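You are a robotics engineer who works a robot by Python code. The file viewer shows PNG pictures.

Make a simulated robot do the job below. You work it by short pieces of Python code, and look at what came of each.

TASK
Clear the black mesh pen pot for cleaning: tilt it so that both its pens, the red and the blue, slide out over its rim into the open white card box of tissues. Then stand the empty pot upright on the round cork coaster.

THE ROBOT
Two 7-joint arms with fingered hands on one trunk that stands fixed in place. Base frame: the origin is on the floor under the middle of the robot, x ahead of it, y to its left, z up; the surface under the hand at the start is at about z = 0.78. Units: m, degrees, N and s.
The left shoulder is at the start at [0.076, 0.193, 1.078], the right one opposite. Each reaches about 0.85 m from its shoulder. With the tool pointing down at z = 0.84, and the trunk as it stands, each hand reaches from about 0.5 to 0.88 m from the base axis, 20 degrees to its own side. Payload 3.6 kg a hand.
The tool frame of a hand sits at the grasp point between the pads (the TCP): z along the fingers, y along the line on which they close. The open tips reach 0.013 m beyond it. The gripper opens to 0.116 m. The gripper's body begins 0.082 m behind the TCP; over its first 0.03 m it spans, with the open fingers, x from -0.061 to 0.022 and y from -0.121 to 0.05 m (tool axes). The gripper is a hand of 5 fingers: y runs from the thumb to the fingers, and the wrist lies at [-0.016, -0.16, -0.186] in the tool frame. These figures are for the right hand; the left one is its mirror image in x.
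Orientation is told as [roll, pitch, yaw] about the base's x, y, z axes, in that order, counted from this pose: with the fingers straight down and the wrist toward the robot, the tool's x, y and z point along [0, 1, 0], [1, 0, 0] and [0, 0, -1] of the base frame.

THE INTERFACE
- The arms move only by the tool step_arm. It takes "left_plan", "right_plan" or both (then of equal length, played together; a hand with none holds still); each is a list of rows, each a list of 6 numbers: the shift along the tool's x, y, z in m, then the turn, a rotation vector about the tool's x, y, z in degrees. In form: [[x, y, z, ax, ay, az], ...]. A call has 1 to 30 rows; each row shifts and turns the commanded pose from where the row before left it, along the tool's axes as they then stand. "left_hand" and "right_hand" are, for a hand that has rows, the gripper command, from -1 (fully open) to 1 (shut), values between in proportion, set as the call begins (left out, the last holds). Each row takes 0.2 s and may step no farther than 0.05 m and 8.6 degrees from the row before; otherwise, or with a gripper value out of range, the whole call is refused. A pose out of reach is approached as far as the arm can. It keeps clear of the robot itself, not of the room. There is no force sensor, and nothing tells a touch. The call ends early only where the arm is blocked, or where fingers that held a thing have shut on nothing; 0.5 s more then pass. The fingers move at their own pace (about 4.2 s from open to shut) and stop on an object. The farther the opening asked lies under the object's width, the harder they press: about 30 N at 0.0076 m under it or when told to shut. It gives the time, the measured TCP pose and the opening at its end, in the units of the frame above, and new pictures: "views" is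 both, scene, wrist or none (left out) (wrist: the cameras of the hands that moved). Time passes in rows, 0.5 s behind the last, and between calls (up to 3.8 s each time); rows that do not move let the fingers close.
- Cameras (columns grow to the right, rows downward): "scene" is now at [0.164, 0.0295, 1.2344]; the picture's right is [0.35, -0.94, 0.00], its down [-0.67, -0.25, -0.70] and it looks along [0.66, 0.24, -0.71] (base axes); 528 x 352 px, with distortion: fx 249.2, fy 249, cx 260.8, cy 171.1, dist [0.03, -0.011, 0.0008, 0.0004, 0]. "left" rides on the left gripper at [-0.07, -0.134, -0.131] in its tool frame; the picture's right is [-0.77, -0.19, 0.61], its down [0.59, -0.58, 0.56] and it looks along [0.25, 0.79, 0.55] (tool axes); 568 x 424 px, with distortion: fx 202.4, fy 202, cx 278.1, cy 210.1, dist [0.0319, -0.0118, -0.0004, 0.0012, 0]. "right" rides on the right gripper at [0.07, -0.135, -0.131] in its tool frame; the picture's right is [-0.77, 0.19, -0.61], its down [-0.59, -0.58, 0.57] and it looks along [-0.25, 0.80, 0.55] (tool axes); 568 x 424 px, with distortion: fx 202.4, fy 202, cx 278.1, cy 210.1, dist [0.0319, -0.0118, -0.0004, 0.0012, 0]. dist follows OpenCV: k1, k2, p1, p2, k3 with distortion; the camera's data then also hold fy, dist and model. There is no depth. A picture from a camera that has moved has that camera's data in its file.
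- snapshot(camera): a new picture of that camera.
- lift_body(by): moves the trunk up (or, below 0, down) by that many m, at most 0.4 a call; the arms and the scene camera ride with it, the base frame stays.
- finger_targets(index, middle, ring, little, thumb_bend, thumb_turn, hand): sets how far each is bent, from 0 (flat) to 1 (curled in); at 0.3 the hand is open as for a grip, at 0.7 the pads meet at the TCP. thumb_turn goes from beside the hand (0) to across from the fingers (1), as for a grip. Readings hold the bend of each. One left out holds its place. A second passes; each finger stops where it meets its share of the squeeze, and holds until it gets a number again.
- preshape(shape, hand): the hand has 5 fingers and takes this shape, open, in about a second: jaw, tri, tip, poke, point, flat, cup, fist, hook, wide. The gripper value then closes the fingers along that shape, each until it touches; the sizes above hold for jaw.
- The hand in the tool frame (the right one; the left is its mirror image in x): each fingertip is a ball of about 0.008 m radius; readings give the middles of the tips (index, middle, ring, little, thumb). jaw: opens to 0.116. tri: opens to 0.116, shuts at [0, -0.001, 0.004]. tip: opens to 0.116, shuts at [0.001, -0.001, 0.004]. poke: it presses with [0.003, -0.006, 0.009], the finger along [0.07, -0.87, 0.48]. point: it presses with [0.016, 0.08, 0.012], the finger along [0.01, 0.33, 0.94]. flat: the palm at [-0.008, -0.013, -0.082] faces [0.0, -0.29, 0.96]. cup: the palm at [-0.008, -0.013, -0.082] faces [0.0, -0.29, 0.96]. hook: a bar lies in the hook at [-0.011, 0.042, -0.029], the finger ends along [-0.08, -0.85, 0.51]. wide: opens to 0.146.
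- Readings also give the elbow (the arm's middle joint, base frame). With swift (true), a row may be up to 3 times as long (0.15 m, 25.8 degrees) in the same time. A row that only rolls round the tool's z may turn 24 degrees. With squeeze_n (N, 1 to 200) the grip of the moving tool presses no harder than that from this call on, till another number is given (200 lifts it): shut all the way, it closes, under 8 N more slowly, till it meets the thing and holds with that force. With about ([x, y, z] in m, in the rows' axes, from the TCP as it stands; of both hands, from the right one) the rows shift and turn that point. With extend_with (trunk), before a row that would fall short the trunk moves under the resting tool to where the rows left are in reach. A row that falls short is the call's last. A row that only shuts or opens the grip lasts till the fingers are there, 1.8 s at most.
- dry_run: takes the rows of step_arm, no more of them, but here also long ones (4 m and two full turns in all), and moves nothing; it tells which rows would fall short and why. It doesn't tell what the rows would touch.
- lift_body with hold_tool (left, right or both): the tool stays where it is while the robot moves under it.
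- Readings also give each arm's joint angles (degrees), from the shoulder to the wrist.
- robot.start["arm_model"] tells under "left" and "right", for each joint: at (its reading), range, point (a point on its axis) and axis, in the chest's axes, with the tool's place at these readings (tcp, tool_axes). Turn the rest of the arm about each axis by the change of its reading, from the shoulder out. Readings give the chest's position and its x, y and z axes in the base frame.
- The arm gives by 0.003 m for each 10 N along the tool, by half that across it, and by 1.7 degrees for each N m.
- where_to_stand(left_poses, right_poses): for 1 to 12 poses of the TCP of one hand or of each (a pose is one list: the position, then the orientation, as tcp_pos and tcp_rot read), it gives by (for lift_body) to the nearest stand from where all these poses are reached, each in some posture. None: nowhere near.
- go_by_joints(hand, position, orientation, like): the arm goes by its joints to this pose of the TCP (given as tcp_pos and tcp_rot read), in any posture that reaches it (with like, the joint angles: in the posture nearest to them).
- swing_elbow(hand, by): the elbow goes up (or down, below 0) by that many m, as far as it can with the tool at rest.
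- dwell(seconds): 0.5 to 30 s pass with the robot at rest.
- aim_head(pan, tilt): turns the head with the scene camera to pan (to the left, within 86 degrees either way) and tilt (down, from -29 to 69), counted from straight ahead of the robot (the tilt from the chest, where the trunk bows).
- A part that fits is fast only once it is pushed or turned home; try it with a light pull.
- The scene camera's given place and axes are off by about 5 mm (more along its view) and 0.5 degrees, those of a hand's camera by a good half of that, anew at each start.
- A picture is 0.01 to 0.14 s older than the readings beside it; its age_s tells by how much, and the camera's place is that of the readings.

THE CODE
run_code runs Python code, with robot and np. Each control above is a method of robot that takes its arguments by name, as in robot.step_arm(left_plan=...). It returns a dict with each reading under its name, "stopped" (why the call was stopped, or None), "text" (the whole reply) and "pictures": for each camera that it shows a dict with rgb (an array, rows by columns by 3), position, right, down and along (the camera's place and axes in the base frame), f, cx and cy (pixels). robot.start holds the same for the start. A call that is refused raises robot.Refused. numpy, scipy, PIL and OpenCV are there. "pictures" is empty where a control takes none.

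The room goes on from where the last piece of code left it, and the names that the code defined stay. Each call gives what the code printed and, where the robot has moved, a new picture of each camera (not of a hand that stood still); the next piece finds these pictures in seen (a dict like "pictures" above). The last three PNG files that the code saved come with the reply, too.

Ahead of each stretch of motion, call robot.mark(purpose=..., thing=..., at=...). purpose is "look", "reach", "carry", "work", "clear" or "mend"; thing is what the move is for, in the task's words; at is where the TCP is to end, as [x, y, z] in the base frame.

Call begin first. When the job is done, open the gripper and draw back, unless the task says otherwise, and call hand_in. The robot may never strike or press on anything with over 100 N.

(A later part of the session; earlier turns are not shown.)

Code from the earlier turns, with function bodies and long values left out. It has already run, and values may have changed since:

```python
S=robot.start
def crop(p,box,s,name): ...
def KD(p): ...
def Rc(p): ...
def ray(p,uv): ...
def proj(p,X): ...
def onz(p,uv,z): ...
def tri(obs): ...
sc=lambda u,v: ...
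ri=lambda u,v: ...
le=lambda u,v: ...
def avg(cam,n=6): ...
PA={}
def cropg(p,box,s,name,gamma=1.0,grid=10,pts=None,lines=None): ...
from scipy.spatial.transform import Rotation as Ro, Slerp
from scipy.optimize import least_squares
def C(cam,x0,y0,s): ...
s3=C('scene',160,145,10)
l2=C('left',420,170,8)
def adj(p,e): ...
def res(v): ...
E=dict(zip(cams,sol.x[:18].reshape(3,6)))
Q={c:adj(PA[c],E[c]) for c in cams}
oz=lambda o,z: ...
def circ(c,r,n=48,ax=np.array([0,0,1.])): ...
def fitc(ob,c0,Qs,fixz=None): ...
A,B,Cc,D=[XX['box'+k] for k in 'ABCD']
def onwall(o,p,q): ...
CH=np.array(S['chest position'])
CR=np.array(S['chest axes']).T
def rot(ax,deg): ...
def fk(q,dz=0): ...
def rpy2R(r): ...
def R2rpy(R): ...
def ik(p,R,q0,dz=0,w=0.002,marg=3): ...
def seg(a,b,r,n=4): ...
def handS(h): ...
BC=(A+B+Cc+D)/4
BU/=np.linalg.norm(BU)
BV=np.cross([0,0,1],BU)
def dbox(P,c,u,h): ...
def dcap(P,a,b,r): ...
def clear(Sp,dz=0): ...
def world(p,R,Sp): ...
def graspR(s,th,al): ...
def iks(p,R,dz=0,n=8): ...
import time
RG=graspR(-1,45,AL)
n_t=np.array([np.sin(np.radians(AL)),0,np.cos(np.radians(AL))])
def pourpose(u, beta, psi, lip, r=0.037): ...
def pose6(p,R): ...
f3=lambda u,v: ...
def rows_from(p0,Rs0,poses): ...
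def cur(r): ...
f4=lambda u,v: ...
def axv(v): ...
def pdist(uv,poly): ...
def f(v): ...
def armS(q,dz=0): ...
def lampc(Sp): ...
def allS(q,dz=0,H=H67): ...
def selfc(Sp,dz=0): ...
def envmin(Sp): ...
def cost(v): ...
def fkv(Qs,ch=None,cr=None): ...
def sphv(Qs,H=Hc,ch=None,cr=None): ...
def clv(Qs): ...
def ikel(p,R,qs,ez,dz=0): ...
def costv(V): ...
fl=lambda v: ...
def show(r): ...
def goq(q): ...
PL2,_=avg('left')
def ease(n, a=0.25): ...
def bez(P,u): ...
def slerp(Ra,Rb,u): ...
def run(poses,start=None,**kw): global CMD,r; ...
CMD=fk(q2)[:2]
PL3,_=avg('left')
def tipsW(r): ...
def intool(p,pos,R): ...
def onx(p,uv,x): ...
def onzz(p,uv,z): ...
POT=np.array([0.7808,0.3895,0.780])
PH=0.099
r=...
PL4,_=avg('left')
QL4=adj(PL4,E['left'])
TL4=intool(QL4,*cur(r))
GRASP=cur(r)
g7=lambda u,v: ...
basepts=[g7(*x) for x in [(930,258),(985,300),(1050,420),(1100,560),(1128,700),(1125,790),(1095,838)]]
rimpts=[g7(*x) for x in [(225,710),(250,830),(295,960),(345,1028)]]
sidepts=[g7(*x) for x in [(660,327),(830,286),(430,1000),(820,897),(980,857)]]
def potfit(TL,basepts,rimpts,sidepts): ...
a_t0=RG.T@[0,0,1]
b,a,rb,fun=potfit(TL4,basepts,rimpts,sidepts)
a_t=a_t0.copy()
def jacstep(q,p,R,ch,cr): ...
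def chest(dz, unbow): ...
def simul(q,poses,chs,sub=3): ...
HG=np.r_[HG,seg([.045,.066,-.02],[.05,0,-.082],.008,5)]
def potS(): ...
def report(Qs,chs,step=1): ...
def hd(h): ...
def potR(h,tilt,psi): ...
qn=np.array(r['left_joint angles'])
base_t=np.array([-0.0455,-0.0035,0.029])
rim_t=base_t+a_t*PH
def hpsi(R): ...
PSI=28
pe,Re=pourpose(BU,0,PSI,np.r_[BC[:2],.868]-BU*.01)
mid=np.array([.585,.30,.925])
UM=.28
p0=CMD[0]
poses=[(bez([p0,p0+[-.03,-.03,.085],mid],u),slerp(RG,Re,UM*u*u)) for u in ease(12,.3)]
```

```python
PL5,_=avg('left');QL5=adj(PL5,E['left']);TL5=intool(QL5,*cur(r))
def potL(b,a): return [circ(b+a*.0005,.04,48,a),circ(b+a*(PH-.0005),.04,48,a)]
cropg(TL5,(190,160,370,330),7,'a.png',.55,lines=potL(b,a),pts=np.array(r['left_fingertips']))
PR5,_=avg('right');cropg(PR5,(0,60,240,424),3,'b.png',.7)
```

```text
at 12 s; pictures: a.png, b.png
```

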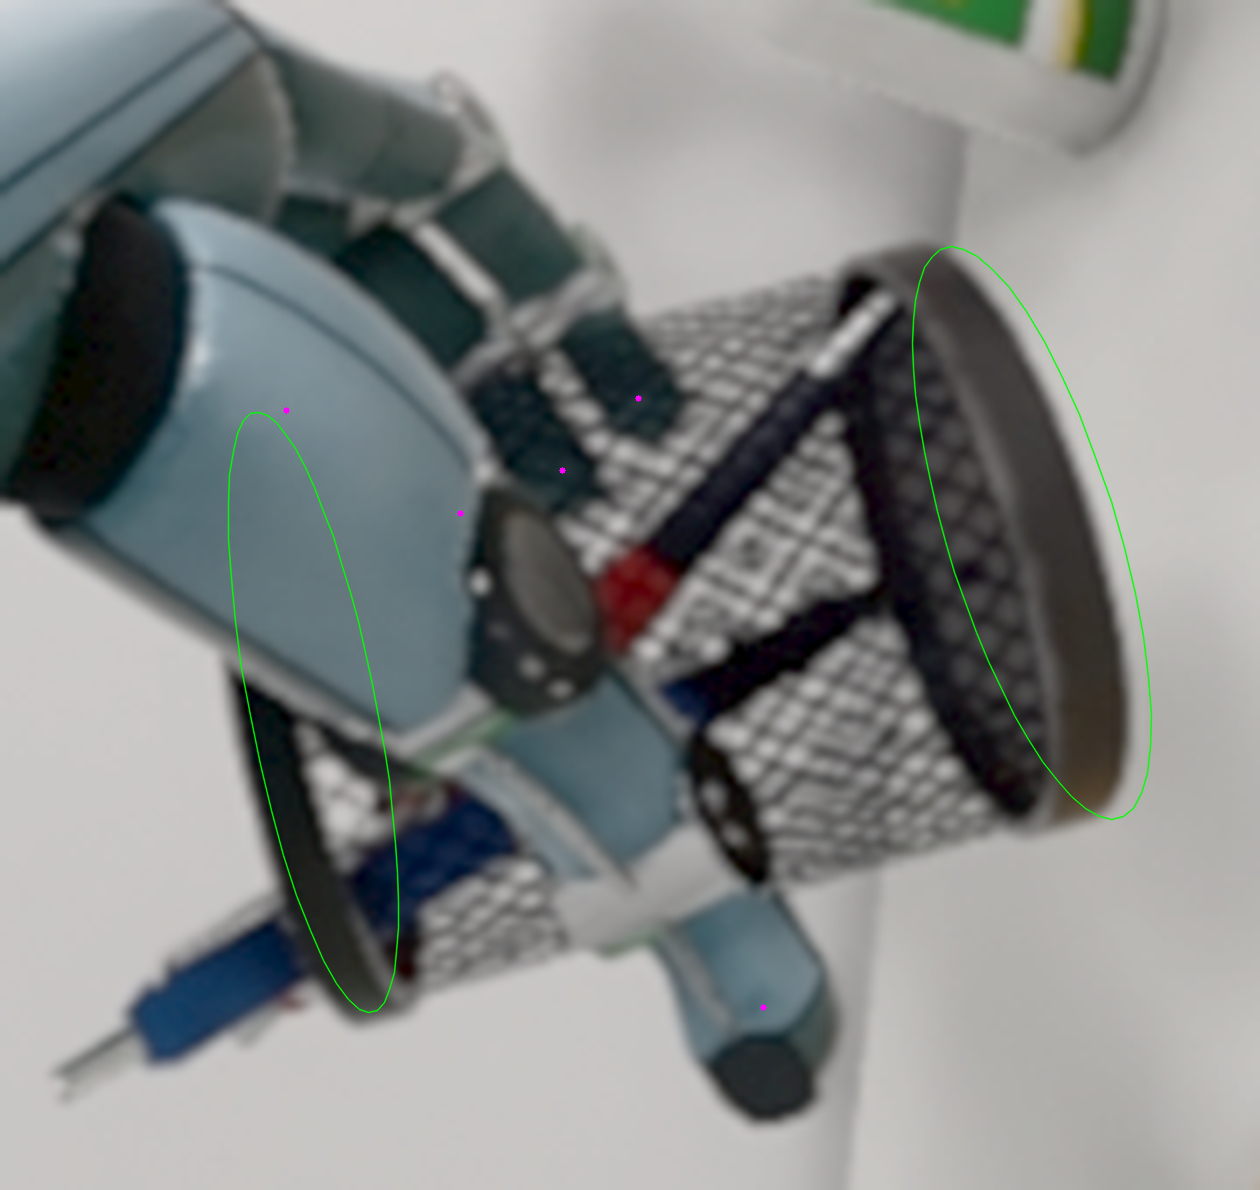

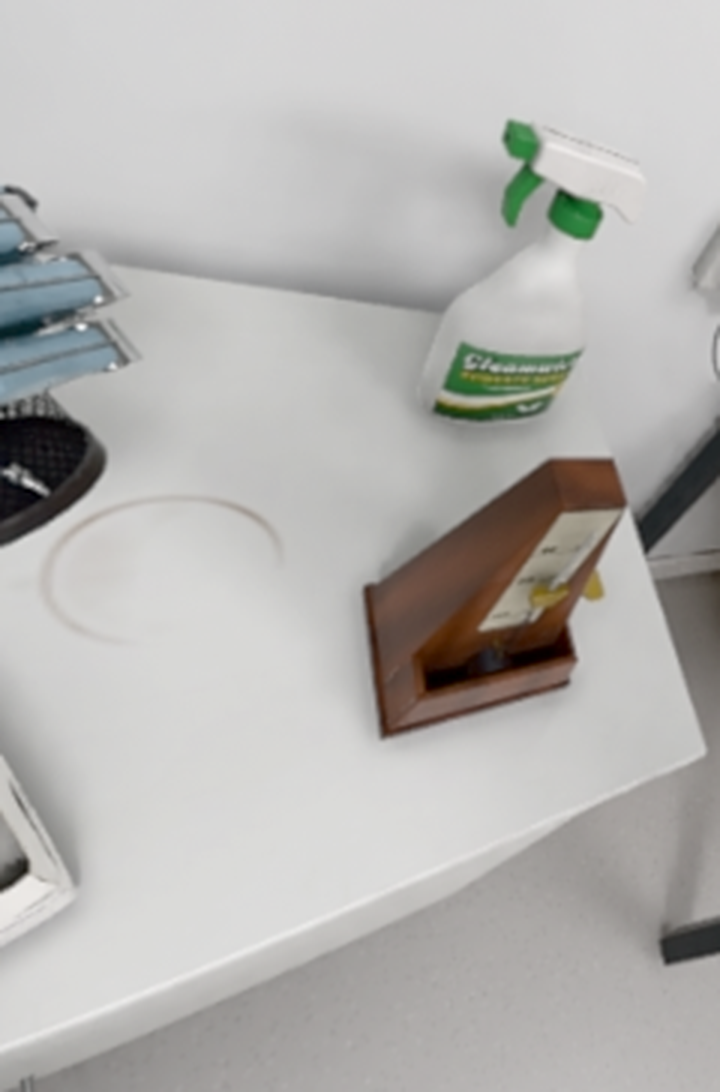

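```python
robot.mark(purpose="carry",thing="black mesh pen pot",at=fl(pe))
r=robot.lift_body(by=0.17,hold_tool='left');print(r['text'])
```

```text
time: 15.3
left_tcp_pos: [0.5857, 0.2991, 0.9244]
left_tcp_rot: [32.1, -13.0, -12.2]
left_finger_gap: 0.0873
left_shape: fingers
left_bend: [0.45, 0.47, 0.48, 0.3, 0.38, 0.97]
left_fingertips: [[-0.0082, 0.0434, 0.0062], [0.009, 0.0406, 0.0066], [0.0264, 0.0401, 0.0007], [0.0447, 0.0665, -0.0207], [-0.0015, -0.0595, 0.0034]]
left_joint angles: [11.1, 33.6, -12.0, 108.6, -6.0, -51.3, 10.1]
left_elbow: [0.1151, 0.3589, 0.9939]
right_tcp_pos: [0.5991, 0.004, 1.2871]
right_tcp_rot: [0.0, 0.1, 0.1]
right_finger_gap: 0.116
right_shape: jaw
right_bend: [0.3, 0.3, 0.3, 0.3, 0.3, 0.98]
right_fingertips: [[0.0086, 0.0662, 0.0051], [-0.0094, 0.066, 0.0047], [-0.0281, 0.0661, -0.0003], [-0.0439, 0.0667, -0.02], [0.0001, -0.0671, 0.0042]]
right_joint angles: [111.3, 45.9, -70.3, 90.7, -110.9, 84.6, -110.2]
right_elbow: [0.3276, -0.2716, 1.4068]
trunk travel left (down, up): [-0.444, 0.318]
chest position: [0.0165, 0.0008, 1.2515]
chest axes: [[0.9985, 0.0, -0.0539], [0.0, 1.0, -0.0002], [0.0539, 0.0002, 0.9985]]
head pan, tilt: [48.0, 43.0]
at 15 s; pictures: scene, right
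```

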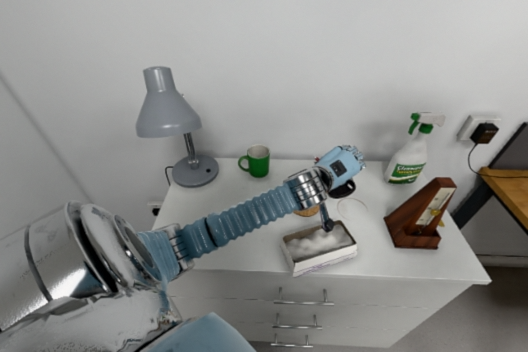

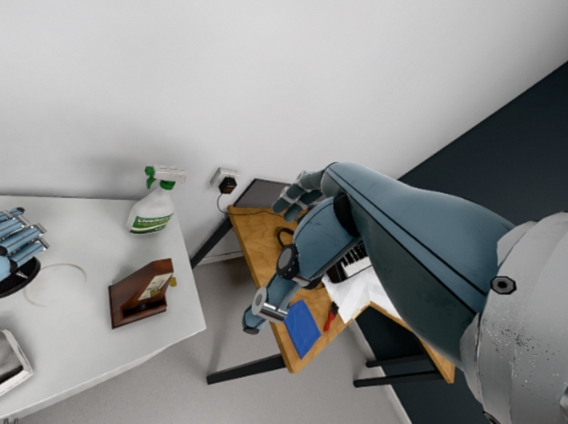

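```python
CH2=np.array(r['chest position']);CR2=np.array(r['chest axes']).T
Ts=[intool(PA['left'],np.array(S['left_tcp_pos']),rpy2R(S['left_tcp_rot'])),intool(PL2,np.array([0.5346,0.3375,0.9297]),rpy2R([60.1,0.6,-44.8])),intool(PL3,np.array([0.7204,0.3284,0.8436]),rpy2R([60.2,-0.1,-45.0])),intool(PL4,*GRASP),intool(PL5,np.array([0.5848,0.3002,0.926]),rpy2R([32.0,-13.2,-12.1]))]
for t in Ts: print(t['position'],t['along'])
TF=dict(Ts[0]);TF['position']=np.array([-.0702,-.1342,-.131]);Rr=Ro.from_matrix([Rc(t) for t in Ts]).mean().as_matrix();TF['right'],TF['down'],TF['along']=Rr
TF=adj(TF,E['left'])
def TLof(p): q=dict(TF);q['rgb']=p['rgb'];return q
b4,a4,rb,fun=potfit(TF,basepts,rimpts,sidepts);print(b4,a4,rb,GRASP[0]+GRASP[1]@b4,GRASP[1]@a4)
b5,a5,rb,fun=potfit(TF,[g7(*x) for x in [(925,243),(975,290),(1045,410),(1100,560),(1128,700),(1124,770),(1095,815)]],[g7(*x) for x in [(227,670),(255,800),(300,935),(355,1020)]],[g7(*x) for x in [(650,316),(820,276),(430,990),(800,885),(980,835)]]);print(b5,a5,rb,fun)
def pensim(path,mus,com=0.0,floor=None,dt=2e-4,extra=.8):
    # path rows: t, s, z, beta of the inner lip
    path=np.array(path,float);mus=np.array(mus,float);n=len(mus);Lp=.14;m=1.;I=Lp**2/12;rr=.005;k=1.5e5;cd=170.
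    floor=floor or ([-.085,-.045,-.02,.02,.085],[.822,.824,.815,.80,.797])
    T=np.arange(0,path[-1,0]+extra,dt);S_,Z_,B_=[np.interp(T,path[:,0],path[:,i]) for i in (1,2,3)];B_=np.radians(B_)
    ker=np.ones(1000)/1000;sm=lambda x:np.convolve(np.r_[np.full(999,x[0]),x],ker,'valid');S_,Z_,B_=sm(S_),sm(Z_),sm(B_)
    Lz=S_+1j*Z_;Vz=np.gradient(Lz,dt);W=-np.gradient(B_,dt);Dz=np.exp(-1j*B_)
    lt=Lp/2-rr+com;lh=Lp/2-rr-com
    x=np.full(n,Lz[0]+Dz[0]*(-.095+rr+lt+1j*rr));th=np.full(n,-B_[0]);v=np.zeros(n,complex);w=np.zeros(n);log=[]
    for i in range(len(T)):
        u=np.exp(1j*th);d=Dz[i];tl=x-u*lt;hd_=x+u*lh;loc=(tl-Lz[i])/d;ins=(loc.real<0)&(loc.imag>0)&(loc.imag<.076)&(loc.real>-.1)
        Pn=[tl-1j*d*rr,tl+1j*d*rr,tl-d*rr];N=[np.full(n,1j*d),np.full(n,-1j*d),np.full(n,d)];De=[(rr-loc.imag)*ins,(loc.imag-.076+rr)*ins,(-.095+rr-loc.real)*ins]
        for pt in (Lz[i],.084+.835j,-.084+.838j,floor[0][1]+1j*floor[1][1]):
            c=x+u*np.clip(((pt-x)/u).real,-lt,lh);dd=c-pt;ad=np.abs(dd)+1e-9;Pn.append(np.full(n,pt));N.append(dd/ad);De.append(rr-ad)
        for e in (tl,hd_):
            inb=np.abs(e.real)<.084
            Pn+=[e-1j*rr,e+rr*np.sign(e.real)];N+=[np.full(n,1j),-np.sign(e.real)+0j];De+=[(np.interp(e.real,*floor)+rr-e.imag)*inb,(np.abs(e.real)+rr-.084)*inb*(e.imag<.835)]
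        Pn,N,De=np.array(Pn),np.array(N),np.array(De);ra=Pn-x;vr=v+1j*w*ra;vr[:4]-=Vz[i]+1j*W[i]*(Pn[:4]-Lz[i])
        vl=vr/N;fn=np.maximum(0,(k*De-cd*vl.real))*(De>0);F=N*(fn-1j*np.clip(vl.imag*1200,-mus*fn,mus*fn))
        v=v+dt*(F.sum(0)-9.81j);w=w+dt*(np.conj(ra)*F).imag.sum(0)/I;x=x+dt*v;th=th+dt*w
        if i%50==0: log.append((T[i],hd_,tl,np.abs(v)))
    return log
def summ(log,mus):
    H=np.array([l[1] for l in log]);Tl=np.array([l[2] for l in log]);V=np.array([l[3] for l in log])
    for j,mu in enumerate(mus):
        hit=np.nonzero(H[:,j].real>.076)[0]
        print('  mu',mu,'wall hit',(round(log[hit[0]][0],2),round(H[hit[0],j].imag,3)) if len(hit) else None,'end head',np.round(H[-1,j],3),'tail',np.round(Tl[-1,j],3),'vmax',V[:,j].max().round(2))
mus=[.08,.15,.25,.35,.5,.65,.8,1.]
path1=[(0,-.03,.86,-10),(.6,-.03,.856,3),(1.4,-.02,.852,15),(2.4,0,.85,30),(3.4,.015,.85,46),(3.9,.015,.85,46),(4.9,-.03,.862,48),(5.9,-.08,.86,46)]
t0=time.time();summ(pensim(path1,mus),mus);print(time.time()-t0)
```

```text
[-0.0704 -0.1345 -0.1303] [0.2495 0.7947 0.5534]
[-0.0709 -0.1348 -0.1301] [0.2467 0.7964 0.552 ]
[-0.068  -0.1342 -0.1331] [0.2449 0.7952 0.5547]
[-0.0727 -0.1344 -0.1301] [0.2503 0.7962 0.551 ]
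[-0.0693 -0.1348 -0.1307] [0.2482 0.7956 0.5527]
[-0.045  -0.0025  0.0285] [ 0.872   0.0077 -0.4895] 0.0394848492907822 [0.7782 0.391  0.7801] [0.0165 0.0031 0.9999]
[-0.0456  0.0006  0.0283] [ 0.8776 -0.0109 -0.4793] 0.03947818170084384 [ 0.5  0.7  0.4  0.   0.4  0.2  0.9  0.3  0.3  0.2  0.5  0.7  0.1 -0.4 -0.3 -0.2]
  mu 0.08 wall hit (np.float64(1.34), np.float64(0.806)) end head (0.079+0.802j) tail (-0.048+0.83j) vmax 0.53
  mu 0.15 wall hit (np.float64(1.6), np.float64(0.805)) end head (0.079+0.802j) tail (-0.048+0.83j) vmax 0.55
  mu 0.25 wall hit (np.float64(1.95), np.float64(0.805)) end head (0.079+0.802j) tail (-0.048+0.83j) vmax 0.47
  mu 0.35 wall hit (np.float64(2.27), np.float64(0.805)) end head (0.079+0.802j) tail (-0.048+0.83j) vmax 0.46
  mu 0.5 wall hit (np.float64(2.73), np.float64(0.804)) end head (0.079+0.802j) tail (-0.048+0.83j) vmax 0.46
  mu 0.65 wall hit None end head (0.074+0.802j) tail (-0.053+0.831j) vmax 0.44
  mu 0.8 wall hit None end head (0.068+0.803j) tail (-0.058+0.832j) vmax 0.39
  mu 1.0 wall hit None end head (0.063+0.803j) tail (-0.063+0.834j) vmax 0.4
4.086677551269531
at 15 s; pictures: none, as the robot has not moved
```

```python
base_t,a_t=b5.copy(),a5.copy();rim_t=base_t+a_t*PH
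C2=(CH2,CR2)
def fk2(q): return [x[0] for x in fkv(np.array(q,float)[None],*C2)]
def ik2(p,R,qs,ey):
    def f(q):
        pp,RR,J=fk2(q);return np.r_[(pp-p)*100,Ro.from_matrix(RR@R.T).as_rotvec()*20,(J[3][1]-ey)*10]
    return least_squares(f,np.array(qs,float)).x
LIP=lambda s,z,v=0:np.r_[BC[:2],z]+BU*s+BV*v
qn=np.array(r['left_joint angles'])
for PSI in (20,30):
    ps,Rs=pourpose(BU,-18,PSI,LIP(-.025,.895),.038)
    q3=ik2(ps,Rs,[20,35,-25,110,10,-100,115],.37)
    Qs=np.linspace(qn,q3,9);report(Qs,[C2]*9);print([hpsi(fk2(q)[1]) for q in Qs])
    poses=[pourpose(BU,b_,PSI,LIP(s_,z_),.038) for t_,s_,z_,b_ in path1[1:]]
    report(simul(q3,poses,[C2]*len(poses)),[C2]*len(poses));print()
```

```text
[0.585 0.3   0.925] tilt 32 [ 11.  34. -12. 109.  -6. -51.  10.] el [0.11 0.36 0.99] wr [0.38 0.26 1.05] {'box': 0.057}
[0.589 0.251 0.918] tilt 46 [ 17.  35. -18. 108.   0. -58.  26.] el [0.14 0.36 1.01] wr [0.39 0.23 1.07] {'box': 0.035}
[0.586 0.211 0.913] tilt 58 [ 22.  37. -23. 108.   6. -65.  42.] el [0.17 0.36 1.02] wr [0.4  0.21 1.08] {'box': 0.05, 'met': 0.053}
[0.577 0.18  0.909] tilt 68 [ 27.  39. -29. 108.  12. -72.  57.] el [0.19 0.37 1.04] wr [0.41 0.19 1.09] {'box': 0.051, 'met': 0.036}
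[0.566 0.16  0.906] tilt 74 [ 33.  41. -35. 108.  18. -79.  73.] el [0.22 0.37 1.06] wr [0.42 0.17 1.1 ] {'box': 0.043, 'met': 0.031}
[0.552 0.152 0.904] tilt 76 [ 38.  43. -41. 107.  24. -86.  89.] el [0.24 0.37 1.08] wr [0.43 0.15 1.12] {'box': 0.036, 'met': 0.037}
[0.539 0.156 0.905] tilt 76 [ 44.  45. -46. 107.  30. -93. 105.] el [0.25 0.37 1.1 ] wr [0.43 0.14 1.13] {'box': 0.034, 'met': 0.053, 'lamp': 0.059}
[0.525 0.171 0.91 ] tilt 74 [  49.   47.  -52.  107.   37. -100.  120.] el [0.27 0.37 1.12] wr [0.43 0.13 1.13] {'box': 0.03, 'lamp': 0.055}
[0.512 0.196 0.92 ] tilt 72 [  55.   49.  -58.  106.   43. -106.  136.] el [0.28 0.37 1.15] wr [0.44 0.12 1.14] {'box': 0.037, 'lamp': 0.057}
[array([101.,  32., -26.]), array([ 97.,  46., -17.]), array([97., 58., -8.]), array([101.,  68.,   0.]), array([107.,  74.,   8.]), array([116.,  76.,  15.]), array([127.,  76.,  20.]), array([141.,  74.,  22.]), array([155.,  72.,  20.])]
[0.505 0.199 0.899] tilt 93 [ 42.  56. -58. 120.  23. -91. 150.] el [0.23 0.41 1.12] wr [0.36 0.16 1.09] {'box': 0.016, 'lamp': 0.014}
[0.487 0.207 0.903] tilt 105 [ 32.  61. -59. 128.   8. -84. 160.] el [0.18 0.44 1.12] wr [0.31 0.18 1.07] {'box': 0.013, 'lamp': 0.011}
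[0.456 0.222 0.908] tilt 120 [ 19.  66. -60. 132. -16. -74. 175.] el [0.12 0.46 1.11] wr [0.24 0.21 1.03] {'box': 0.011, 'lamp': 0.043}
[0.427 0.235 0.911] tilt 136 [  5.  66. -59. 128. -46. -67. 195.] el [0.07 0.47 1.1 ] wr [0.19 0.24 0.97] {'box': 0.012}
[0.427 0.235 0.911] tilt 136 [  5.  66. -59. 128. -46. -67. 195.] el [0.07 0.47 1.1 ] wr [0.19 0.24 0.97] {'box': 0.012}
[0.466 0.217 0.923] tilt 138 [ 11.  62. -58. 125. -42. -67. 192.] el [0.09 0.45 1.09] wr [0.23 0.22 0.98] {'box': 0.024}
[0.513 0.195 0.921] tilt 136 [ 19.  56. -58. 119. -33. -66. 185.] el [0.13 0.43 1.07] wr [0.28 0.2  0.98] {'box': 0.022}

[0.585 0.3   0.925] tilt 32 [ 11.  34. -12. 109.  -6. -51.  10.] el [0.11 0.36 0.99] wr [0.38 0.26 1.05] {'box': 0.057}
[0.587 0.266 0.915] tilt 46 [ 16.  35. -16. 108.   0. -58.  25.] el [0.14 0.36 1.  ] wr [0.39 0.24 1.06] {'box': 0.033}
[0.584 0.235 0.908] tilt 59 [ 20.  37. -20. 107.   7. -65.  40.] el [0.16 0.36 1.02] wr [0.41 0.23 1.08] {'box': 0.038}
[0.577 0.211 0.904] tilt 68 [ 25.  38. -24. 107.  13. -73.  55.] el [0.18 0.37 1.03] wr [0.42 0.21 1.09] {'box': 0.038, 'met': 0.058}
[0.567 0.193 0.902] tilt 75 [ 29.  40. -27. 106.  19. -80.  69.] el [0.2  0.37 1.04] wr [0.43 0.2  1.1 ] {'box': 0.035, 'met': 0.053}
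[0.555 0.182 0.902] tilt 78 [ 34.  41. -31. 105.  25. -87.  84.] el [0.22 0.37 1.06] wr [0.44 0.18 1.12] {'box': 0.031, 'met': 0.056}
[0.542 0.179 0.905] tilt 78 [ 38.  43. -35. 105.  32. -94.  99.] el [0.24 0.37 1.08] wr [0.44 0.17 1.13] {'box': 0.031}
[0.527 0.184 0.91 ] tilt 76 [  43.   44.  -39.  104.   38. -101.  114.] el [0.25 0.37 1.09] wr [0.45 0.16 1.14] {'box': 0.031}
[0.512 0.196 0.92 ] tilt 72 [  47.   46.  -43.  103.   44. -108.  129.] el [0.27 0.37 1.11] wr [0.46 0.16 1.16] {'box': 0.038, 'lamp': 0.055}
[array([101.,  32., -26.]), array([ 98.,  46., -16.]), array([100.,  59.,  -7.]), array([104.,  68.,   2.]), array([111.,  75.,  10.]), array([120.,  78.,  18.]), array([130.,  78.,  25.]), array([142.,  76.,  29.]), array([155.,  72.,  30.])]
[0.505 0.199 0.899] tilt 93 [ 30.  53. -40. 118.  29. -88. 138.] el [0.19 0.42 1.09] wr [0.37 0.19 1.11] {'box': 0.014, 'lamp': 0.038}
[0.487 0.208 0.903] tilt 105 [ 18.  58. -37. 126.  18. -75. 145.] el [0.13 0.44 1.08] wr [0.32 0.22 1.08] {'box': 0.013, 'lamp': 0.054}
[0.456 0.222 0.908] tilt 120 [ -0.  60. -32. 130.  -3. -57. 156.] el [0.05 0.46 1.08] wr [0.25 0.25 1.04] {'box': 0.012}
[0.427 0.235 0.911] tilt 136 [-19.  51. -23. 126. -32. -34. 170.] el [-0.04  0.43  1.06] wr [0.2  0.28 0.98] {'box': 0.01}
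[0.427 0.235 0.911] tilt 136 [-19.  51. -23. 126. -32. -34. 170.] el [-0.04  0.43  1.06] wr [0.2  0.28 0.98] {'box': 0.01}
[0.466 0.217 0.923] tilt 138 [-10.  49. -26. 123. -29. -37. 168.] el [-0.    0.42  1.04] wr [0.23 0.26 0.99] {'box': 0.02}
[0.514 0.196 0.921] tilt 136 [  1.  48. -31. 118. -21. -43. 164.] el [0.06 0.41 1.03] wr [0.28 0.24 0.99] {'box': 0.019}
at 15 s; pictures: none, as the robot has not moved
```

```python
PSI=28
for ey in (.29,.32):
    ps,Rs=pourpose(hd(150),-24,PSI+2,LIP(-.025,.90,-.01),.038)
    q3=ik2(ps,Rs,[20,35,-25,110,10,-100,115],ey)
    Qs=np.linspace(qn,q3,9);report(Qs,[C2]*9);print([hpsi(fk2(q)[1]) for q in Qs])
    poses=[pourpose(BU,b_,PSI,LIP(s_,z_),.038) for t_,s_,z_,b_ in [(0,-.025,.875,-10)]+path1[1:]]
    report(simul(q3,poses,[C2]*len(poses)),[C2]*len(poses));print()
```

```text
[0.585 0.3   0.925] tilt 32 [ 11.  34. -12. 109.  -6. -51.  10.] el [0.11 0.36 0.99] wr [0.38 0.26 1.05] {'box': 0.057}
[0.584 0.29  0.912] tilt 42 [ 15.  33. -13. 107.  -3. -60.  21.] el [0.13 0.35 1.  ] wr [0.39 0.25 1.06] {'box': 0.041}
[0.58  0.278 0.902] tilt 52 [ 18.  31. -14. 106.  -1. -69.  32.] el [0.15 0.34 1.  ] wr [0.41 0.23 1.07] {'table': 0.056, 'box': 0.026}
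[0.574 0.264 0.895] tilt 59 [ 21.  30. -15. 104.   2. -78.  43.] el [0.17 0.33 1.  ] wr [0.42 0.22 1.08] {'table': 0.052, 'box': 0.021}
[0.566 0.25  0.893] tilt 65 [ 25.  29. -15. 103.   5. -87.  54.] el [0.19 0.33 1.01] wr [0.44 0.21 1.1 ] {'table': 0.052, 'box': 0.027}
[0.556 0.235 0.894] tilt 68 [ 28.  28. -16. 101.   8. -96.  64.] el [0.2  0.32 1.01] wr [0.45 0.2  1.11] {'table': 0.055, 'box': 0.017, 'body': 0.059}
[0.545 0.221 0.898] tilt 69 [  32.   27.  -17.  100.   10. -104.   75.] el [0.22 0.31 1.02] wr [0.46 0.18 1.13] {'box': 0.019, 'body': 0.058}
[0.531 0.209 0.906] tilt 69 [  35.   26.  -18.   98.   13. -113.   86.] el [0.24 0.3  1.03] wr [0.47 0.17 1.14] {'box': 0.027, 'body': 0.057}
[0.516 0.2   0.919] tilt 66 [  39.   25.  -19.   97.   16. -122.   97.] el [0.25 0.29 1.04] wr [0.48 0.15 1.16] {'box': 0.031, 'body': 0.055}
[array([101.,  32., -26.]), array([101.,  42., -16.]), array([104.,  52.,  -7.]), array([109.,  59.,   1.]), array([116.,  65.,   8.]), array([123.,  68.,  16.]), array([132.,  69.,  22.]), array([141.,  69.,  27.]), array([150.,  66.,  31.])]
[0.508 0.198 0.907] tilt 80 [  28.   25.  -17.  110.   11. -113.  105.] el [0.2 0.3 1. ] wr [0.42 0.16 1.13] {'box': 0.027, 'body': 0.055}
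[0.505 0.199 0.899] tilt 93 [ 17.  26. -15. 118.   8. -99. 108.] el [0.14 0.32 0.98] wr [0.37 0.19 1.11] {'box': 0.015, 'body': 0.056}
[0.487 0.208 0.903] tilt 105 [  5.  27. -12. 126.   6. -84. 111.] el [0.08 0.33 0.97] wr [0.32 0.21 1.08] {'box': 0.013, 'body': 0.058}
[0.456 0.222 0.908] tilt 120 [-12.  27.  -8. 130.   3. -58. 114.] el [-0.02  0.33  0.98] wr [0.25 0.24 1.04] {'box': 0.012}
[0.427 0.235 0.911] tilt 136 [-25.  24.  -5. 126.  -0. -27. 117.] el [-0.09  0.31  0.99] wr [0.19 0.27 0.98] {'box': 0.011, 'body': 0.057}
[0.427 0.235 0.911] tilt 136 [-25.  24.  -5. 126.  -0. -27. 117.] el [-0.09  0.31  0.99] wr [0.19 0.27 0.98] {'box': 0.011, 'body': 0.057}
[0.466 0.217 0.923] tilt 138 [-18.  21.  -6. 123.  -2. -30. 116.] el [-0.05  0.3   0.97] wr [0.23 0.25 0.99] {'box': 0.022, 'body': 0.051}
[0.513 0.196 0.921] tilt 136 [ -9.  18.  -8. 118.  -3. -37. 116.] el [-0.    0.29  0.95] wr [0.28 0.23 0.99] {'box': 0.02, 'body': 0.045}

[0.585 0.3   0.925] tilt 32 [ 11.  34. -12. 109.  -6. -51.  10.] el [0.11 0.36 0.99] wr [0.38 0.26 1.05] {'box': 0.057}
[0.585 0.283 0.91 ] tilt 44 [ 15.  33. -14. 107.  -2. -60.  22.] el [0.13 0.35 1.  ] wr [0.39 0.25 1.06] {'box': 0.036}
[0.581 0.265 0.9  ] tilt 54 [ 19.  33. -16. 106.   2. -68.  34.] el [0.15 0.35 1.  ] wr [0.41 0.23 1.07] {'table': 0.055, 'box': 0.022}
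[0.575 0.248 0.893] tilt 62 [ 23.  33. -18. 104.   7. -77.  46.] el [0.17 0.35 1.01] wr [0.42 0.22 1.08] {'table': 0.051, 'box': 0.026}
[0.566 0.232 0.891] tilt 67 [ 26.  33. -20. 103.  11. -85.  58.] el [0.19 0.34 1.02] wr [0.44 0.21 1.1 ] {'table': 0.052, 'box': 0.019}
[0.556 0.219 0.892] tilt 70 [ 30.  33. -21. 101.  15. -94.  70.] el [0.21 0.34 1.03] wr [0.45 0.19 1.11] {'table': 0.055, 'box': 0.016}
[0.544 0.209 0.897] tilt 71 [  34.   33.  -23.  100.   19. -102.   82.] el [0.23 0.33 1.04] wr [0.46 0.18 1.13] {'box': 0.018}
[0.531 0.202 0.906] tilt 69 [  38.   33.  -25.   99.   23. -110.   94.] el [0.25 0.33 1.05] wr [0.47 0.17 1.14] {'box': 0.027}
[0.516 0.2   0.919] tilt 66 [  42.   32.  -27.   97.   28. -119.  106.] el [0.26 0.32 1.06] wr [0.48 0.15 1.16] {'box': 0.031}
[array([101.,  32., -26.]), array([100.,  44., -15.]), array([102.,  54.,  -6.]), array([107.,  62.,   2.]), array([113.,  67.,  10.]), array([121.,  70.,  17.]), array([130.,  71.,  24.]), array([140.,  69.,  28.]), array([150.,  66.,  31.])]
[0.508 0.198 0.907] tilt 80 [  31.   34.  -25.  110.   21. -111.  116.] el [0.21 0.34 1.03] wr [0.42 0.16 1.13] {'box': 0.027}
[0.505 0.199 0.899] tilt 93 [ 20.  36. -23. 118.  15. -97. 119.] el [0.16 0.36 1.01] wr [0.37 0.19 1.11] {'box': 0.015}
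[0.487 0.208 0.903] tilt 105 [  8.  39. -20. 126.   9. -82. 123.] el [0.09 0.38 1.  ] wr [0.32 0.21 1.08] {'box': 0.013}
[0.456 0.222 0.908] tilt 120 [-10.  39. -16. 130.  -0. -58. 129.] el [-0.    0.38  1.01] wr [0.25 0.24 1.04] {'box': 0.012}
[0.427 0.235 0.911] tilt 136 [-24.  32. -10. 126. -13. -28. 135.] el [-0.08  0.35  1.01] wr [0.19 0.27 0.98] {'box': 0.011}
[0.427 0.235 0.911] tilt 136 [-24.  32. -10. 126. -13. -28. 135.] el [-0.08  0.35  1.01] wr [0.19 0.27 0.98] {'box': 0.011}
[0.466 0.217 0.923] tilt 138 [-17.  30. -12. 123. -13. -32. 135.] el [-0.04  0.34  0.99] wr [0.23 0.25 0.99] {'box': 0.022}
[0.513 0.196 0.921] tilt 136 [ -7.  28. -15. 118. -12. -38. 133.] el [0.01 0.33 0.97] wr [0.28 0.23 0.99] {'box': 0.02}
at 15 s; pictures: none, as the robot has not moved
```

```python
PSI=26
Rs=potR(138,68,18);ps=np.array([.53,.21,.932])
q3=ik2(ps,Rs,[20,35,-25,110,10,-100,100],.34)
Qs=np.linspace(qn,q3,9);report(Qs,[C2]*9);print([hpsi(fk2(q)[1]) for q in Qs])
poses=[pourpose(BU,b_,PSI,LIP(s_,z_),.038) for t_,s_,z_,b_ in [(0,-.025,.866,-5)]+path1[1:]]
poses=[((ps+poses[0][0])/2,slerp(Rs,poses[0][1],.5))]+poses
report(simul(q3,poses,[C2]*len(poses)),[C2]*len(poses));print()
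```

```text
[0.585 0.3   0.925] tilt 32 [ 11.  34. -12. 109.  -6. -51.  10.] el [0.11 0.36 0.99] wr [0.38 0.26 1.05] {'box': 0.057}
[0.585 0.282 0.918] tilt 41 [ 15.  34. -14. 108.  -3. -59.  21.] el [0.13 0.36 1.  ] wr [0.39 0.24 1.06] {'box': 0.041}
[0.582 0.265 0.913] tilt 50 [ 18.  34. -17. 108.   0. -66.  31.] el [0.15 0.35 1.  ] wr [0.4  0.23 1.08] {'box': 0.029}
[0.577 0.249 0.91 ] tilt 57 [ 21.  35. -19. 108.   3. -74.  41.] el [0.17 0.35 1.01] wr [0.41 0.22 1.09] {'box': 0.03}
[0.57  0.235 0.91 ] tilt 62 [ 25.  35. -21. 107.   7. -82.  52.] el [0.18 0.35 1.02] wr [0.42 0.2  1.1 ] {'box': 0.036}
[0.562 0.224 0.912] tilt 66 [ 28.  35. -23. 107.  10. -89.  62.] el [0.2  0.35 1.03] wr [0.43 0.19 1.11] {'box': 0.036}
[0.552 0.216 0.916] tilt 68 [ 32.  36. -26. 106.  13. -97.  73.] el [0.22 0.35 1.04] wr [0.43 0.18 1.13] {'box': 0.038}
[0.542 0.211 0.923] tilt 69 [  35.   36.  -28.  106.   16. -104.   83.] el [0.23 0.34 1.05] wr [0.44 0.16 1.14] {'box': 0.044}
[0.53  0.21  0.932] tilt 68 [  39.   36.  -30.  106.   19. -112.   93.] el [0.25 0.34 1.06] wr [0.44 0.15 1.15] {'box': 0.048}
[array([101.,  32., -26.]), array([100.,  41., -17.]), array([101.,  50., -10.]), array([104.,  57.,  -4.]), array([109.,  62.,   2.]), array([115.,  66.,   8.]), array([122.,  68.,  12.]), array([129.,  69.,  16.]), array([138.,  68.,  18.])]
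[0.518 0.205 0.917] tilt 77 [  32.   34.  -26.  110.   17. -110.  104.] el [0.22 0.34 1.04] wr [0.42 0.16 1.14] {'box': 0.037}
[0.506 0.199 0.903] tilt 85 [  25.   31.  -22.  114.   13. -107.  113.] el [0.19 0.33 1.01] wr [0.4  0.17 1.12] {'box': 0.022}
[0.505 0.199 0.899] tilt 93 [ 19.  32. -21. 118.  10. -98. 116.] el [0.15 0.34 1.  ] wr [0.37 0.18 1.1 ] {'box': 0.016}
[0.487 0.208 0.903] tilt 105 [  7.  35. -19. 126.   5. -83. 120.] el [0.09 0.36 0.99] wr [0.31 0.2  1.08] {'box': 0.013}
[0.456 0.222 0.908] tilt 120 [-10.  35. -15. 130.  -3. -59. 126.] el [-0.01  0.37  0.99] wr [0.25 0.24 1.04] {'box': 0.012}
[0.427 0.235 0.911] tilt 136 [-24.  29. -10. 126. -15. -29. 133.] el [-0.09  0.33  1.  ] wr [0.19 0.26 0.98] {'box': 0.012}
[0.427 0.235 0.911] tilt 136 [-24.  29. -10. 126. -15. -29. 133.] el [-0.09  0.33  1.  ] wr [0.19 0.26 0.98] {'box': 0.012}
[0.466 0.217 0.923] tilt 138 [-17.  27. -12. 123. -15. -32. 133.] el [-0.05  0.33  0.98] wr [0.23 0.24 0.98] {'box': 0.024, 'body': 0.059}
[0.513 0.195 0.921] tilt 136 [ -7.  25. -14. 118. -14. -39. 131.] el [0.01 0.32 0.96] wr [0.28 0.22 0.99] {'box': 0.022, 'body': 0.055}
at 15 s; pictures: none, as the robot has not moved
```

```python
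Rs=potR(134,72,17);ps=np.array([.528,.207,.925])
q3=ik2(ps,Rs,[20,35,-25,110,10,-100,100],.35);print(q3.round())
Qs=np.linspace(qn,q3,7);report(Qs,[C2]*7)
assert q3[5]>-108
pl,Rl=pourpose(BU,-5,PSI,LIP(-.025,.867),.038)
robot.mark(purpose="carry",thing="black mesh pen pot",at=fl(pl))
r=robot.go_by_joints(hand='left',position=fl(ps),orientation=fl(R2rpy(Rs)),like=fl(q3));show(r);CMD=(ps,Rs)
if r['stopped'] is None:
    poses=[(ps+(pl-ps)*u,slerp(Rs,Rl,u)) for u in ease(6,.3)]
    d=robot.dry_run(left_plan=rows_from(*CMD,poses))['text'];print(d)
    if d.startswith('every row'): run(poses);print(r['left_fingertips'])
```

```text
[  34.   37.  -28.  110.   18. -106.   91.]
[0.585 0.3   0.925] tilt 32 [ 11.  34. -12. 109.  -6. -51.  10.] el [0.11 0.36 0.99] wr [0.38 0.26 1.05] {'box': 0.057}
[0.583 0.277 0.918] tilt 44 [ 15.  34. -15. 109.  -2. -60.  24.] el [0.13 0.36 1.  ] wr [0.39 0.24 1.07] {'box': 0.038}
[0.576 0.255 0.913] tilt 54 [ 19.  35. -17. 109.   2. -70.  37.] el [0.15 0.36 1.01] wr [0.4  0.22 1.08] {'box': 0.028}
[0.568 0.237 0.912] tilt 63 [ 23.  35. -20. 109.   6. -79.  51.] el [0.17 0.36 1.02] wr [0.41 0.21 1.1 ] {'box': 0.035}
[0.556 0.222 0.914] tilt 68 [ 26.  36. -23. 109.  10. -88.  64.] el [0.19 0.35 1.03] wr [0.41 0.19 1.11] {'box': 0.036}
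[0.543 0.212 0.918] tilt 71 [ 30.  37. -26. 110.  14. -97.  78.] el [0.21 0.35 1.04] wr [0.42 0.18 1.13] {'box': 0.039}
[0.528 0.207 0.925] tilt 72 [  34.   37.  -28.  110.   18. -106.   91.] el [0.23 0.35 1.05] wr [0.42 0.16 1.14] {'box': 0.045}
{'stopped': None, 'time': 17.4, 'left_tcp_pos': [0.5267, 0.2079, 0.9244], 'left_tcp_rot': [-10.2, 16.5, 48.6], 'left_finger_gap': 0.0873, 'left_bend': [0.45, 0.47, 0.48, 0.3, 0.38, 0.97], 'left_joint angles': [33.3, 35.8, -26.6, 109.7, 16.1, -106.3, 89.1], 'left_elbow': [0.2242, 0.3447, 1.0437], 'chest position': [0.0167, 0.0007, 1.2513]}
every row is in reach
left fingertips at the last pose, as now bent (base frame): [[0.53, 0.229, 0.882], [0.513, 0.231, 0.876], [0.495, 0.237, 0.875], [0.484, 0.273, 0.875], [0.488, 0.148, 0.927]]
{'stopped': None, 'time': 19.1, 'left_tcp_pos': [0.5052, 0.1994, 0.9031], 'left_tcp_rot': [-23.2, 26.2, 67.1], 'left_finger_gap': 0.0873, 'left_bend': [0.45, 0.47, 0.48, 0.3, 0.38, 0.97], 'left_joint angles': [23.9, 27.9, -18.9, 114.2, 10.0, -108.0, 108.7], 'left_elbow': [0.1803, 0.3212, 0.9994], 'chest position': [0.0168, 0.0007, 1.2513]}
err [-0.0005  0.0004 -0.0005] [-0.1499  0.2439 -0.1294]
[[-0.0082, 0.0434, 0.0062], [0.009, 0.0406, 0.0066], [0.0264, 0.0401, 0.0007], [0.0447, 0.0665, -0.0207], [-0.0015, -0.0595, 0.0034]]
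at 19 s; pictures: scene, left
```

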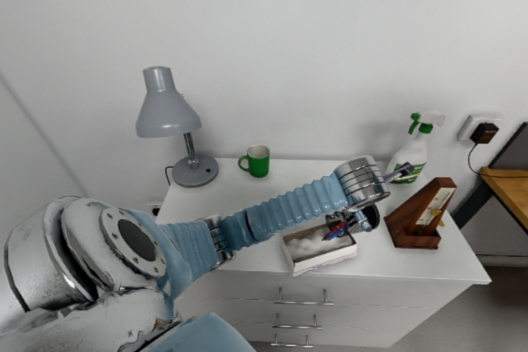

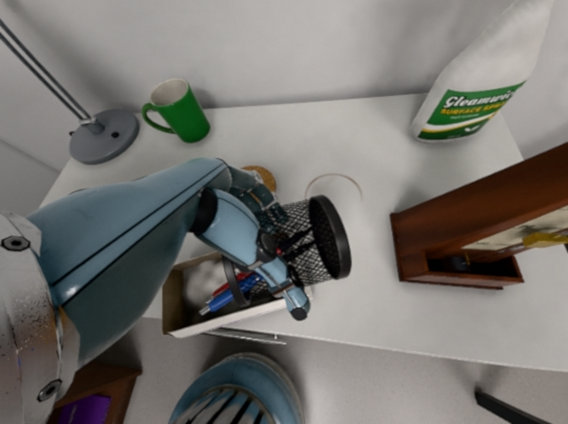

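```python
def toworld(T,pos,R):
    q=dict(T);q['position']=R@T['position']+pos
    for k in ('right','down','along'): q[k]=R@T[k]
    return q
PL6,_=avg('left');QL6=adj(PL6,E['left']);PS6,_=avg('scene');QS6=adj(PS6,E['scene'])
pm,Rm=cur(r);WL6=toworld(TLof(PL6),pm,Rm);print(WL6['position'],QL6['position'])
L=[x@Rm.T+pm for x in potL(base_t,a_t)]+[np.array([A,B,Cc,D,A]),np.array([LIP(-.085,.837),LIP(.085,.837)])]
cropg(WL6,(150,170,370,350),6,'a.png',.55,lines=L)
cropg(QS6,(265,190,395,290),10,'b.png',.7,lines=L)
```

```text
[0.4949 0.1414 1.0934] [0.4944 0.1418 1.0928]
at 19 s; pictures: a.png, b.png
```

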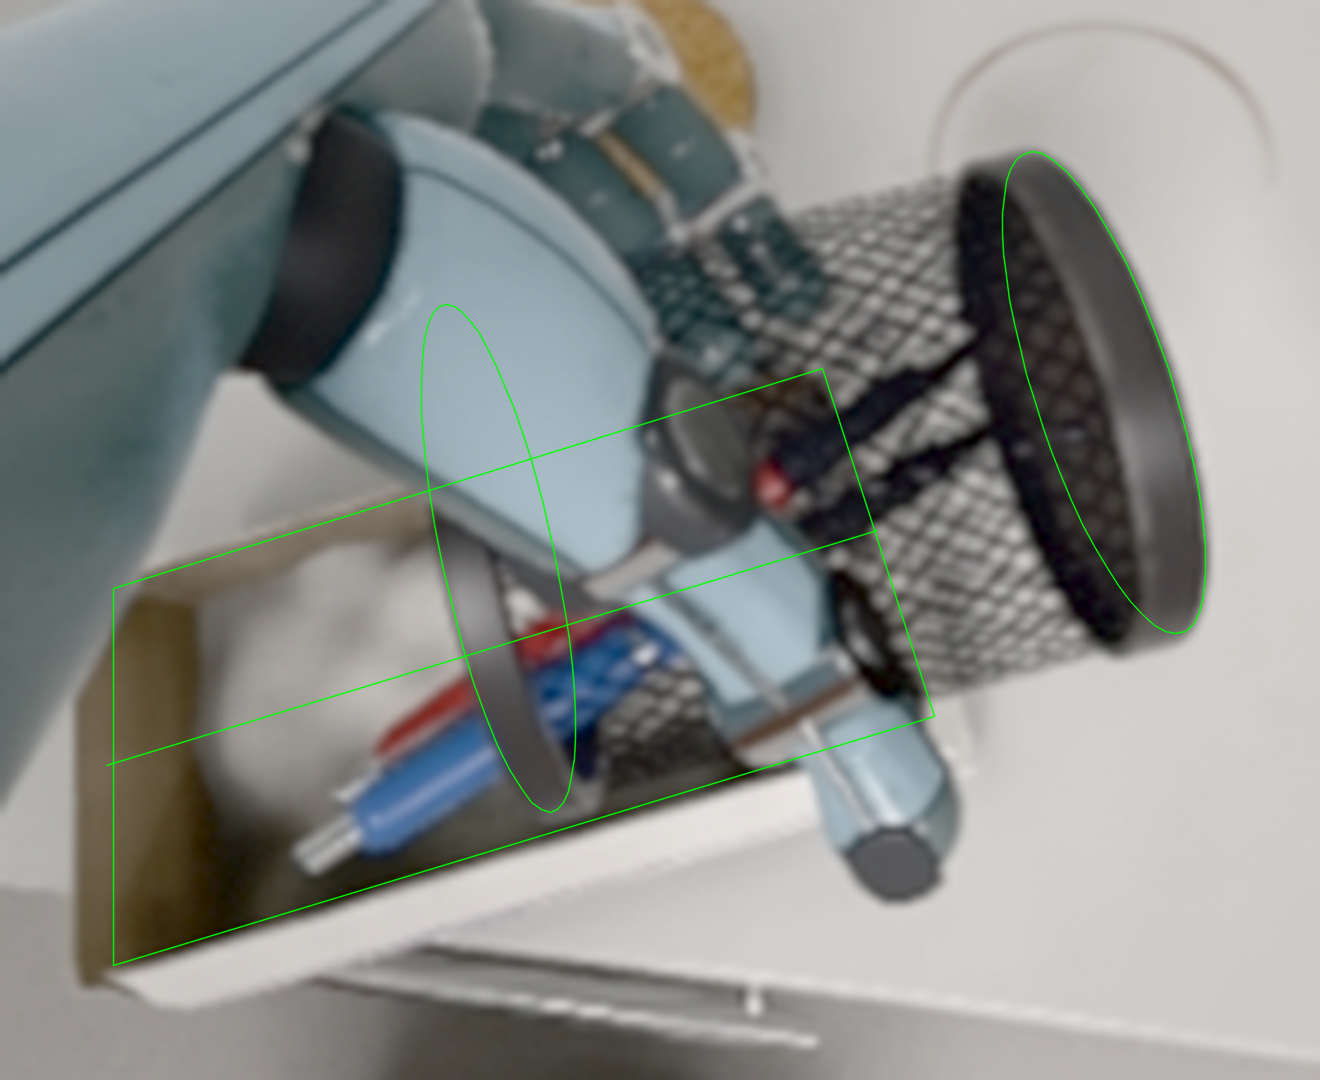

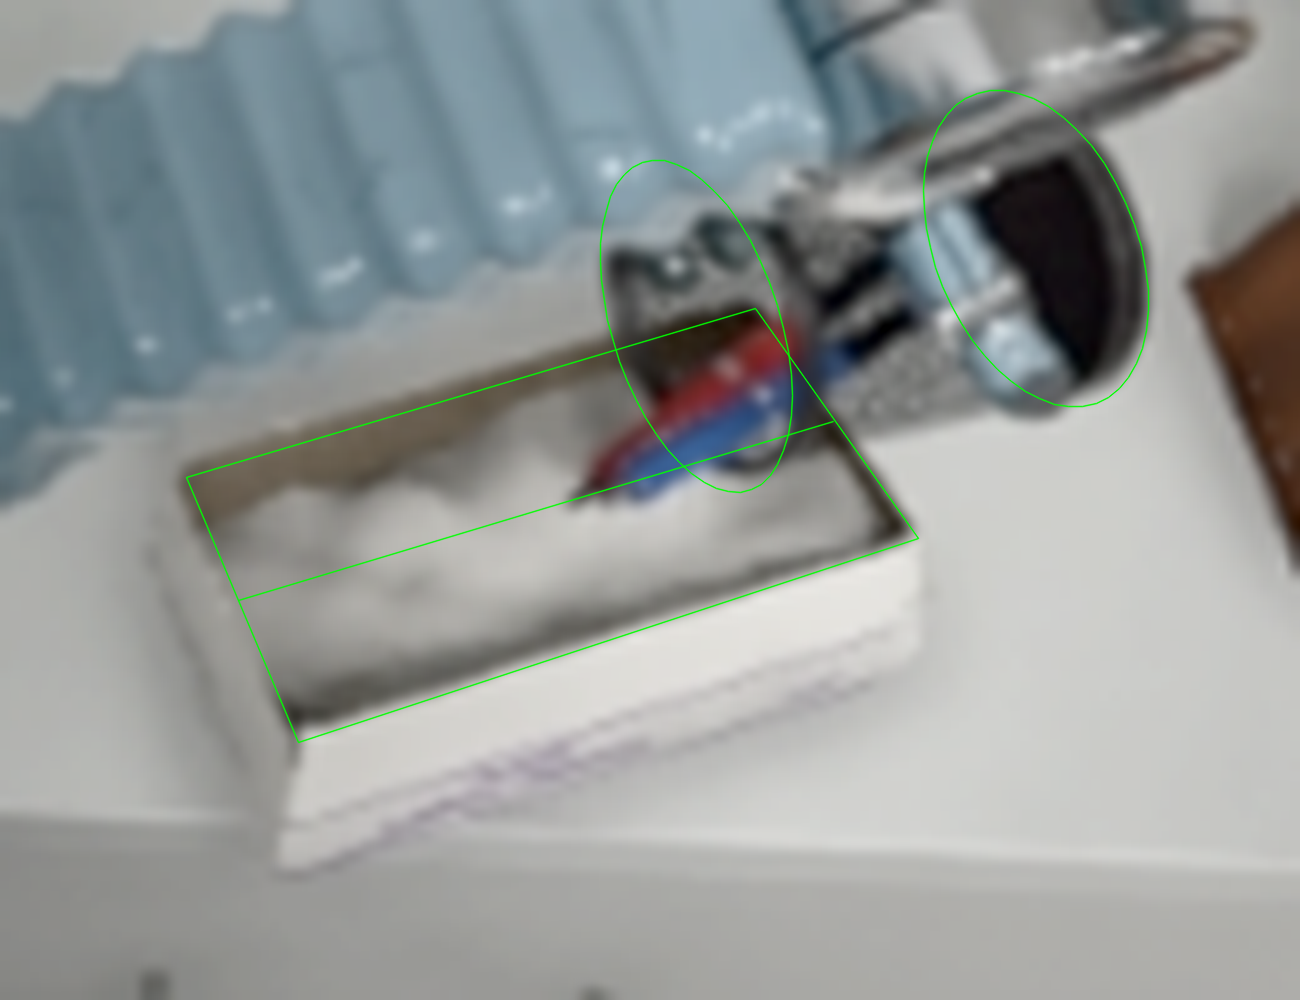

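```python
l6=lambda u,v:(WL6,np.array([150+u/6-.5,170+v/6-.5]));s6=lambda u,v:(QS6,np.array([265+u/10-.5,190+v/10-.5]))
bx=lambda X:np.array([(X-BC)@BU,(X-BC)@BV,X[2]])
for nm,o in [('blue body end',[l6(362,826),s6(625,482)]),('red head',[l6(335,800),s6(568,502)]),('blue band',[l6(648,652),s6(763,393)]),('red grip',[l6(785,478),s6(805,322)]),('blue grip',[l6(790,540),s6(850,358)]),
  ('C',[l6(85,985),s6(290,730),(Q['scene'],s3(318,915)[1]),(Q['left'],l2(1155,930)[1])])]:
    X,e=tri(o);print(nm,bx(X),e)
for nm,o in [('red tip',l6(975,348)),('blue tip',l6(990,432))]: print(nm,bx(onz(*o,.863)))
for z in (.836,.84,.843): print(z,[bx(onz(*l6(*uv),z)) for uv in [(76,700),(80,980),(110,975),(790,770),(150,570),(420,485)]])
```

```text
blue body end [0.0041 0.0318 0.8969] [array([-1.1, -1.6]), array([0.6, 0.6])]
red head [0.0139 0.0257 0.8844] [array([-0.7, -1.1]), array([0.4, 0.5])]
blue band [-0.043   0.0175  0.8904] [array([-1.5, -2. ]), array([0.8, 0.8])]
red grip [-0.0718 -0.0065  0.8764] [array([-0.7, -0.9]), array([0.4, 0.4])]
blue grip [-0.0712  0.0085  0.8844] [array([0.6, 0.8]), array([-0.3, -0.3])]
C [0.0865 0.0382 0.8393] [array([ 1.1, -1.9]), array([0.4, 0.7]), array([-1.2, -0.2]), array([ 2.1, -0.3])]
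red tip [-0.1144 -0.0231  0.863 ]
blue tip [-0.1116 -0.0061  0.863 ]
0.836 [array([ 0.0924, -0.0154,  0.836 ]), array([0.0911, 0.0385, 0.836 ]), array([0.0849, 0.0393, 0.836 ]), array([-0.0552,  0.0394,  0.836 ]), array([ 0.075, -0.039,  0.836]), array([ 0.0109, -0.0396,  0.836 ])]
0.84 [array([ 0.0896, -0.0143,  0.84  ]), array([0.0884, 0.0388, 0.84  ]), array([0.0822, 0.0395, 0.84  ]), array([-0.0557,  0.0396,  0.84  ]), array([ 0.0724, -0.0376,  0.84  ]), array([ 0.0093, -0.0381,  0.84  ])]
0.843 [array([ 0.0875, -0.0135,  0.843 ]), array([0.0863, 0.039 , 0.843 ]), array([0.0802, 0.0397, 0.843 ]), array([-0.056 ,  0.0398,  0.843 ]), array([ 0.0705, -0.0365,  0.843 ]), array([ 0.0082, -0.037 ,  0.843 ])]
at 19 s; pictures: none, as the robot has not moved
```

```python
s6=lambda u,v:(QS6,np.array([265+u/10-.5+.7,190+v/10-.5+1.3]))
PP={}
nn=n_t-a_t*(n_t@a_t);nn/=np.linalg.norm(nn);yy=np.cross(nn,a_t)
def cyl(X):
    d=Rm.T@(X-pm)-base_t;return np.array([d@a_t,np.hypot(d@nn,d@yy),np.degrees(np.arctan2(d@yy,d@nn))])
for nm,o in [('blue body end',[l6(362,826),s6(625,482)]),('red head',[l6(335,800),s6(568,502)]),('blue band',[l6(648,652),s6(763,393)]),('red grip',[l6(785,478),s6(805,322)]),('red band',[l6(575,640),s6(728,368)])]:
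    X,e=tri(o);PP[nm]=X;print(nm,bx(X),cyl(X),e)
# model fit: tip on the bottom, pen touching the rim
def penpts(v):
    tip=base_t+a_t*.004+v[0]*nn+v[1]*yy;rim=base_t+a_t*.097+.032*(np.cos(v[2])*nn+np.sin(v[2])*yy);u=(rim-tip)/np.linalg.norm(rim-tip)
    return np.array([tip,rim,tip+u*.14])@Rm.T+pm
PEN={}
for nm,tipo,heads,ons in [('red',l6(980,345),[l6(335,800),s6(568,502)],[l6(790,475),l6(870,415),s6(728,370),s6(850,285)]),('blue',l6(995,430),[l6(302,864)],[l6(450,778),l6(600,690),l6(870,500),s6(630,480),s6(763,398),s6(880,338)])]:
    def f(v):
        W=penpts(v);out=list((proj(tipo[0],W[0])[0]-tipo[1])*.4)
        for p_,uv in heads: out+=list(proj(p_,W[2])[0]-uv)
        out+=[pdist(uv,proj(p_,np.linspace(W[0],W[2],10))) for p_,uv in ons]
        return out+[max(0,np.hypot(v[0],v[1])-.036)*3000]
    s=least_squares(f,[.02,.02,0.],x_scale=[.01,.01,.3]);W=penpts(s.x);PEN[nm]=(W-pm)@Rm;print(nm,[bx(x) for x in W],[cyl(x) for x in W],s.fun.round(1))
```

```text
blue body end [0.004  0.033  0.8955] [  0.1297   0.0354 -44.23  ] [array([-0.1, -0.2]), array([0.1, 0.1])]
red head [0.0137 0.027  0.8831] [  0.1383   0.0371 -21.2089] [array([0.2, 0.3]), array([-0.1, -0.1])]
blue band [-0.0433  0.0186  0.8884] [  0.082    0.0239 -25.8236] [array([-0.5, -0.7]), array([0.3, 0.3])]
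red grip [-0.0723 -0.0054  0.8742] [ 0.0519  0.0267 37.6792] [array([0.3, 0.4]), array([-0.1, -0.1])]
red band [-0.0341  0.0149  0.8975] [  0.092    0.0164 -40.7835] [array([-0.7, -0.9]), array([0.3, 0.4])]
red [array([-0.1198, -0.0221,  0.8676]), array([-0.027 ,  0.011 ,  0.8745]), array([0.0117, 0.0248, 0.8774])] [array([ 0.004 ,  0.0361, 64.052 ]), array([0.097 , 0.032 , 5.6492]), array([  0.1358,   0.0396, -13.2128])] [ 1.6 -0.6  4.5 -2.5 -0.1  0.2  1.4  2.   1.1  0.6  0.2]
blue [array([-0.1197, -0.0049,  0.8661]), array([-0.0277,  0.0232,  0.8826]), array([0.0123, 0.0354, 0.8899])] [array([ 0.004 ,  0.0305, 35.5728]), array([  0.097 ,   0.032 , -20.8424]), array([  0.1374,   0.0401, -36.7973])] [ 2.6 -0.6  4.6 -1.3  0.4  0.3  3.   1.1  1.2  0.3  0. ]
at 19 s; pictures: none, as the robot has not moved
```

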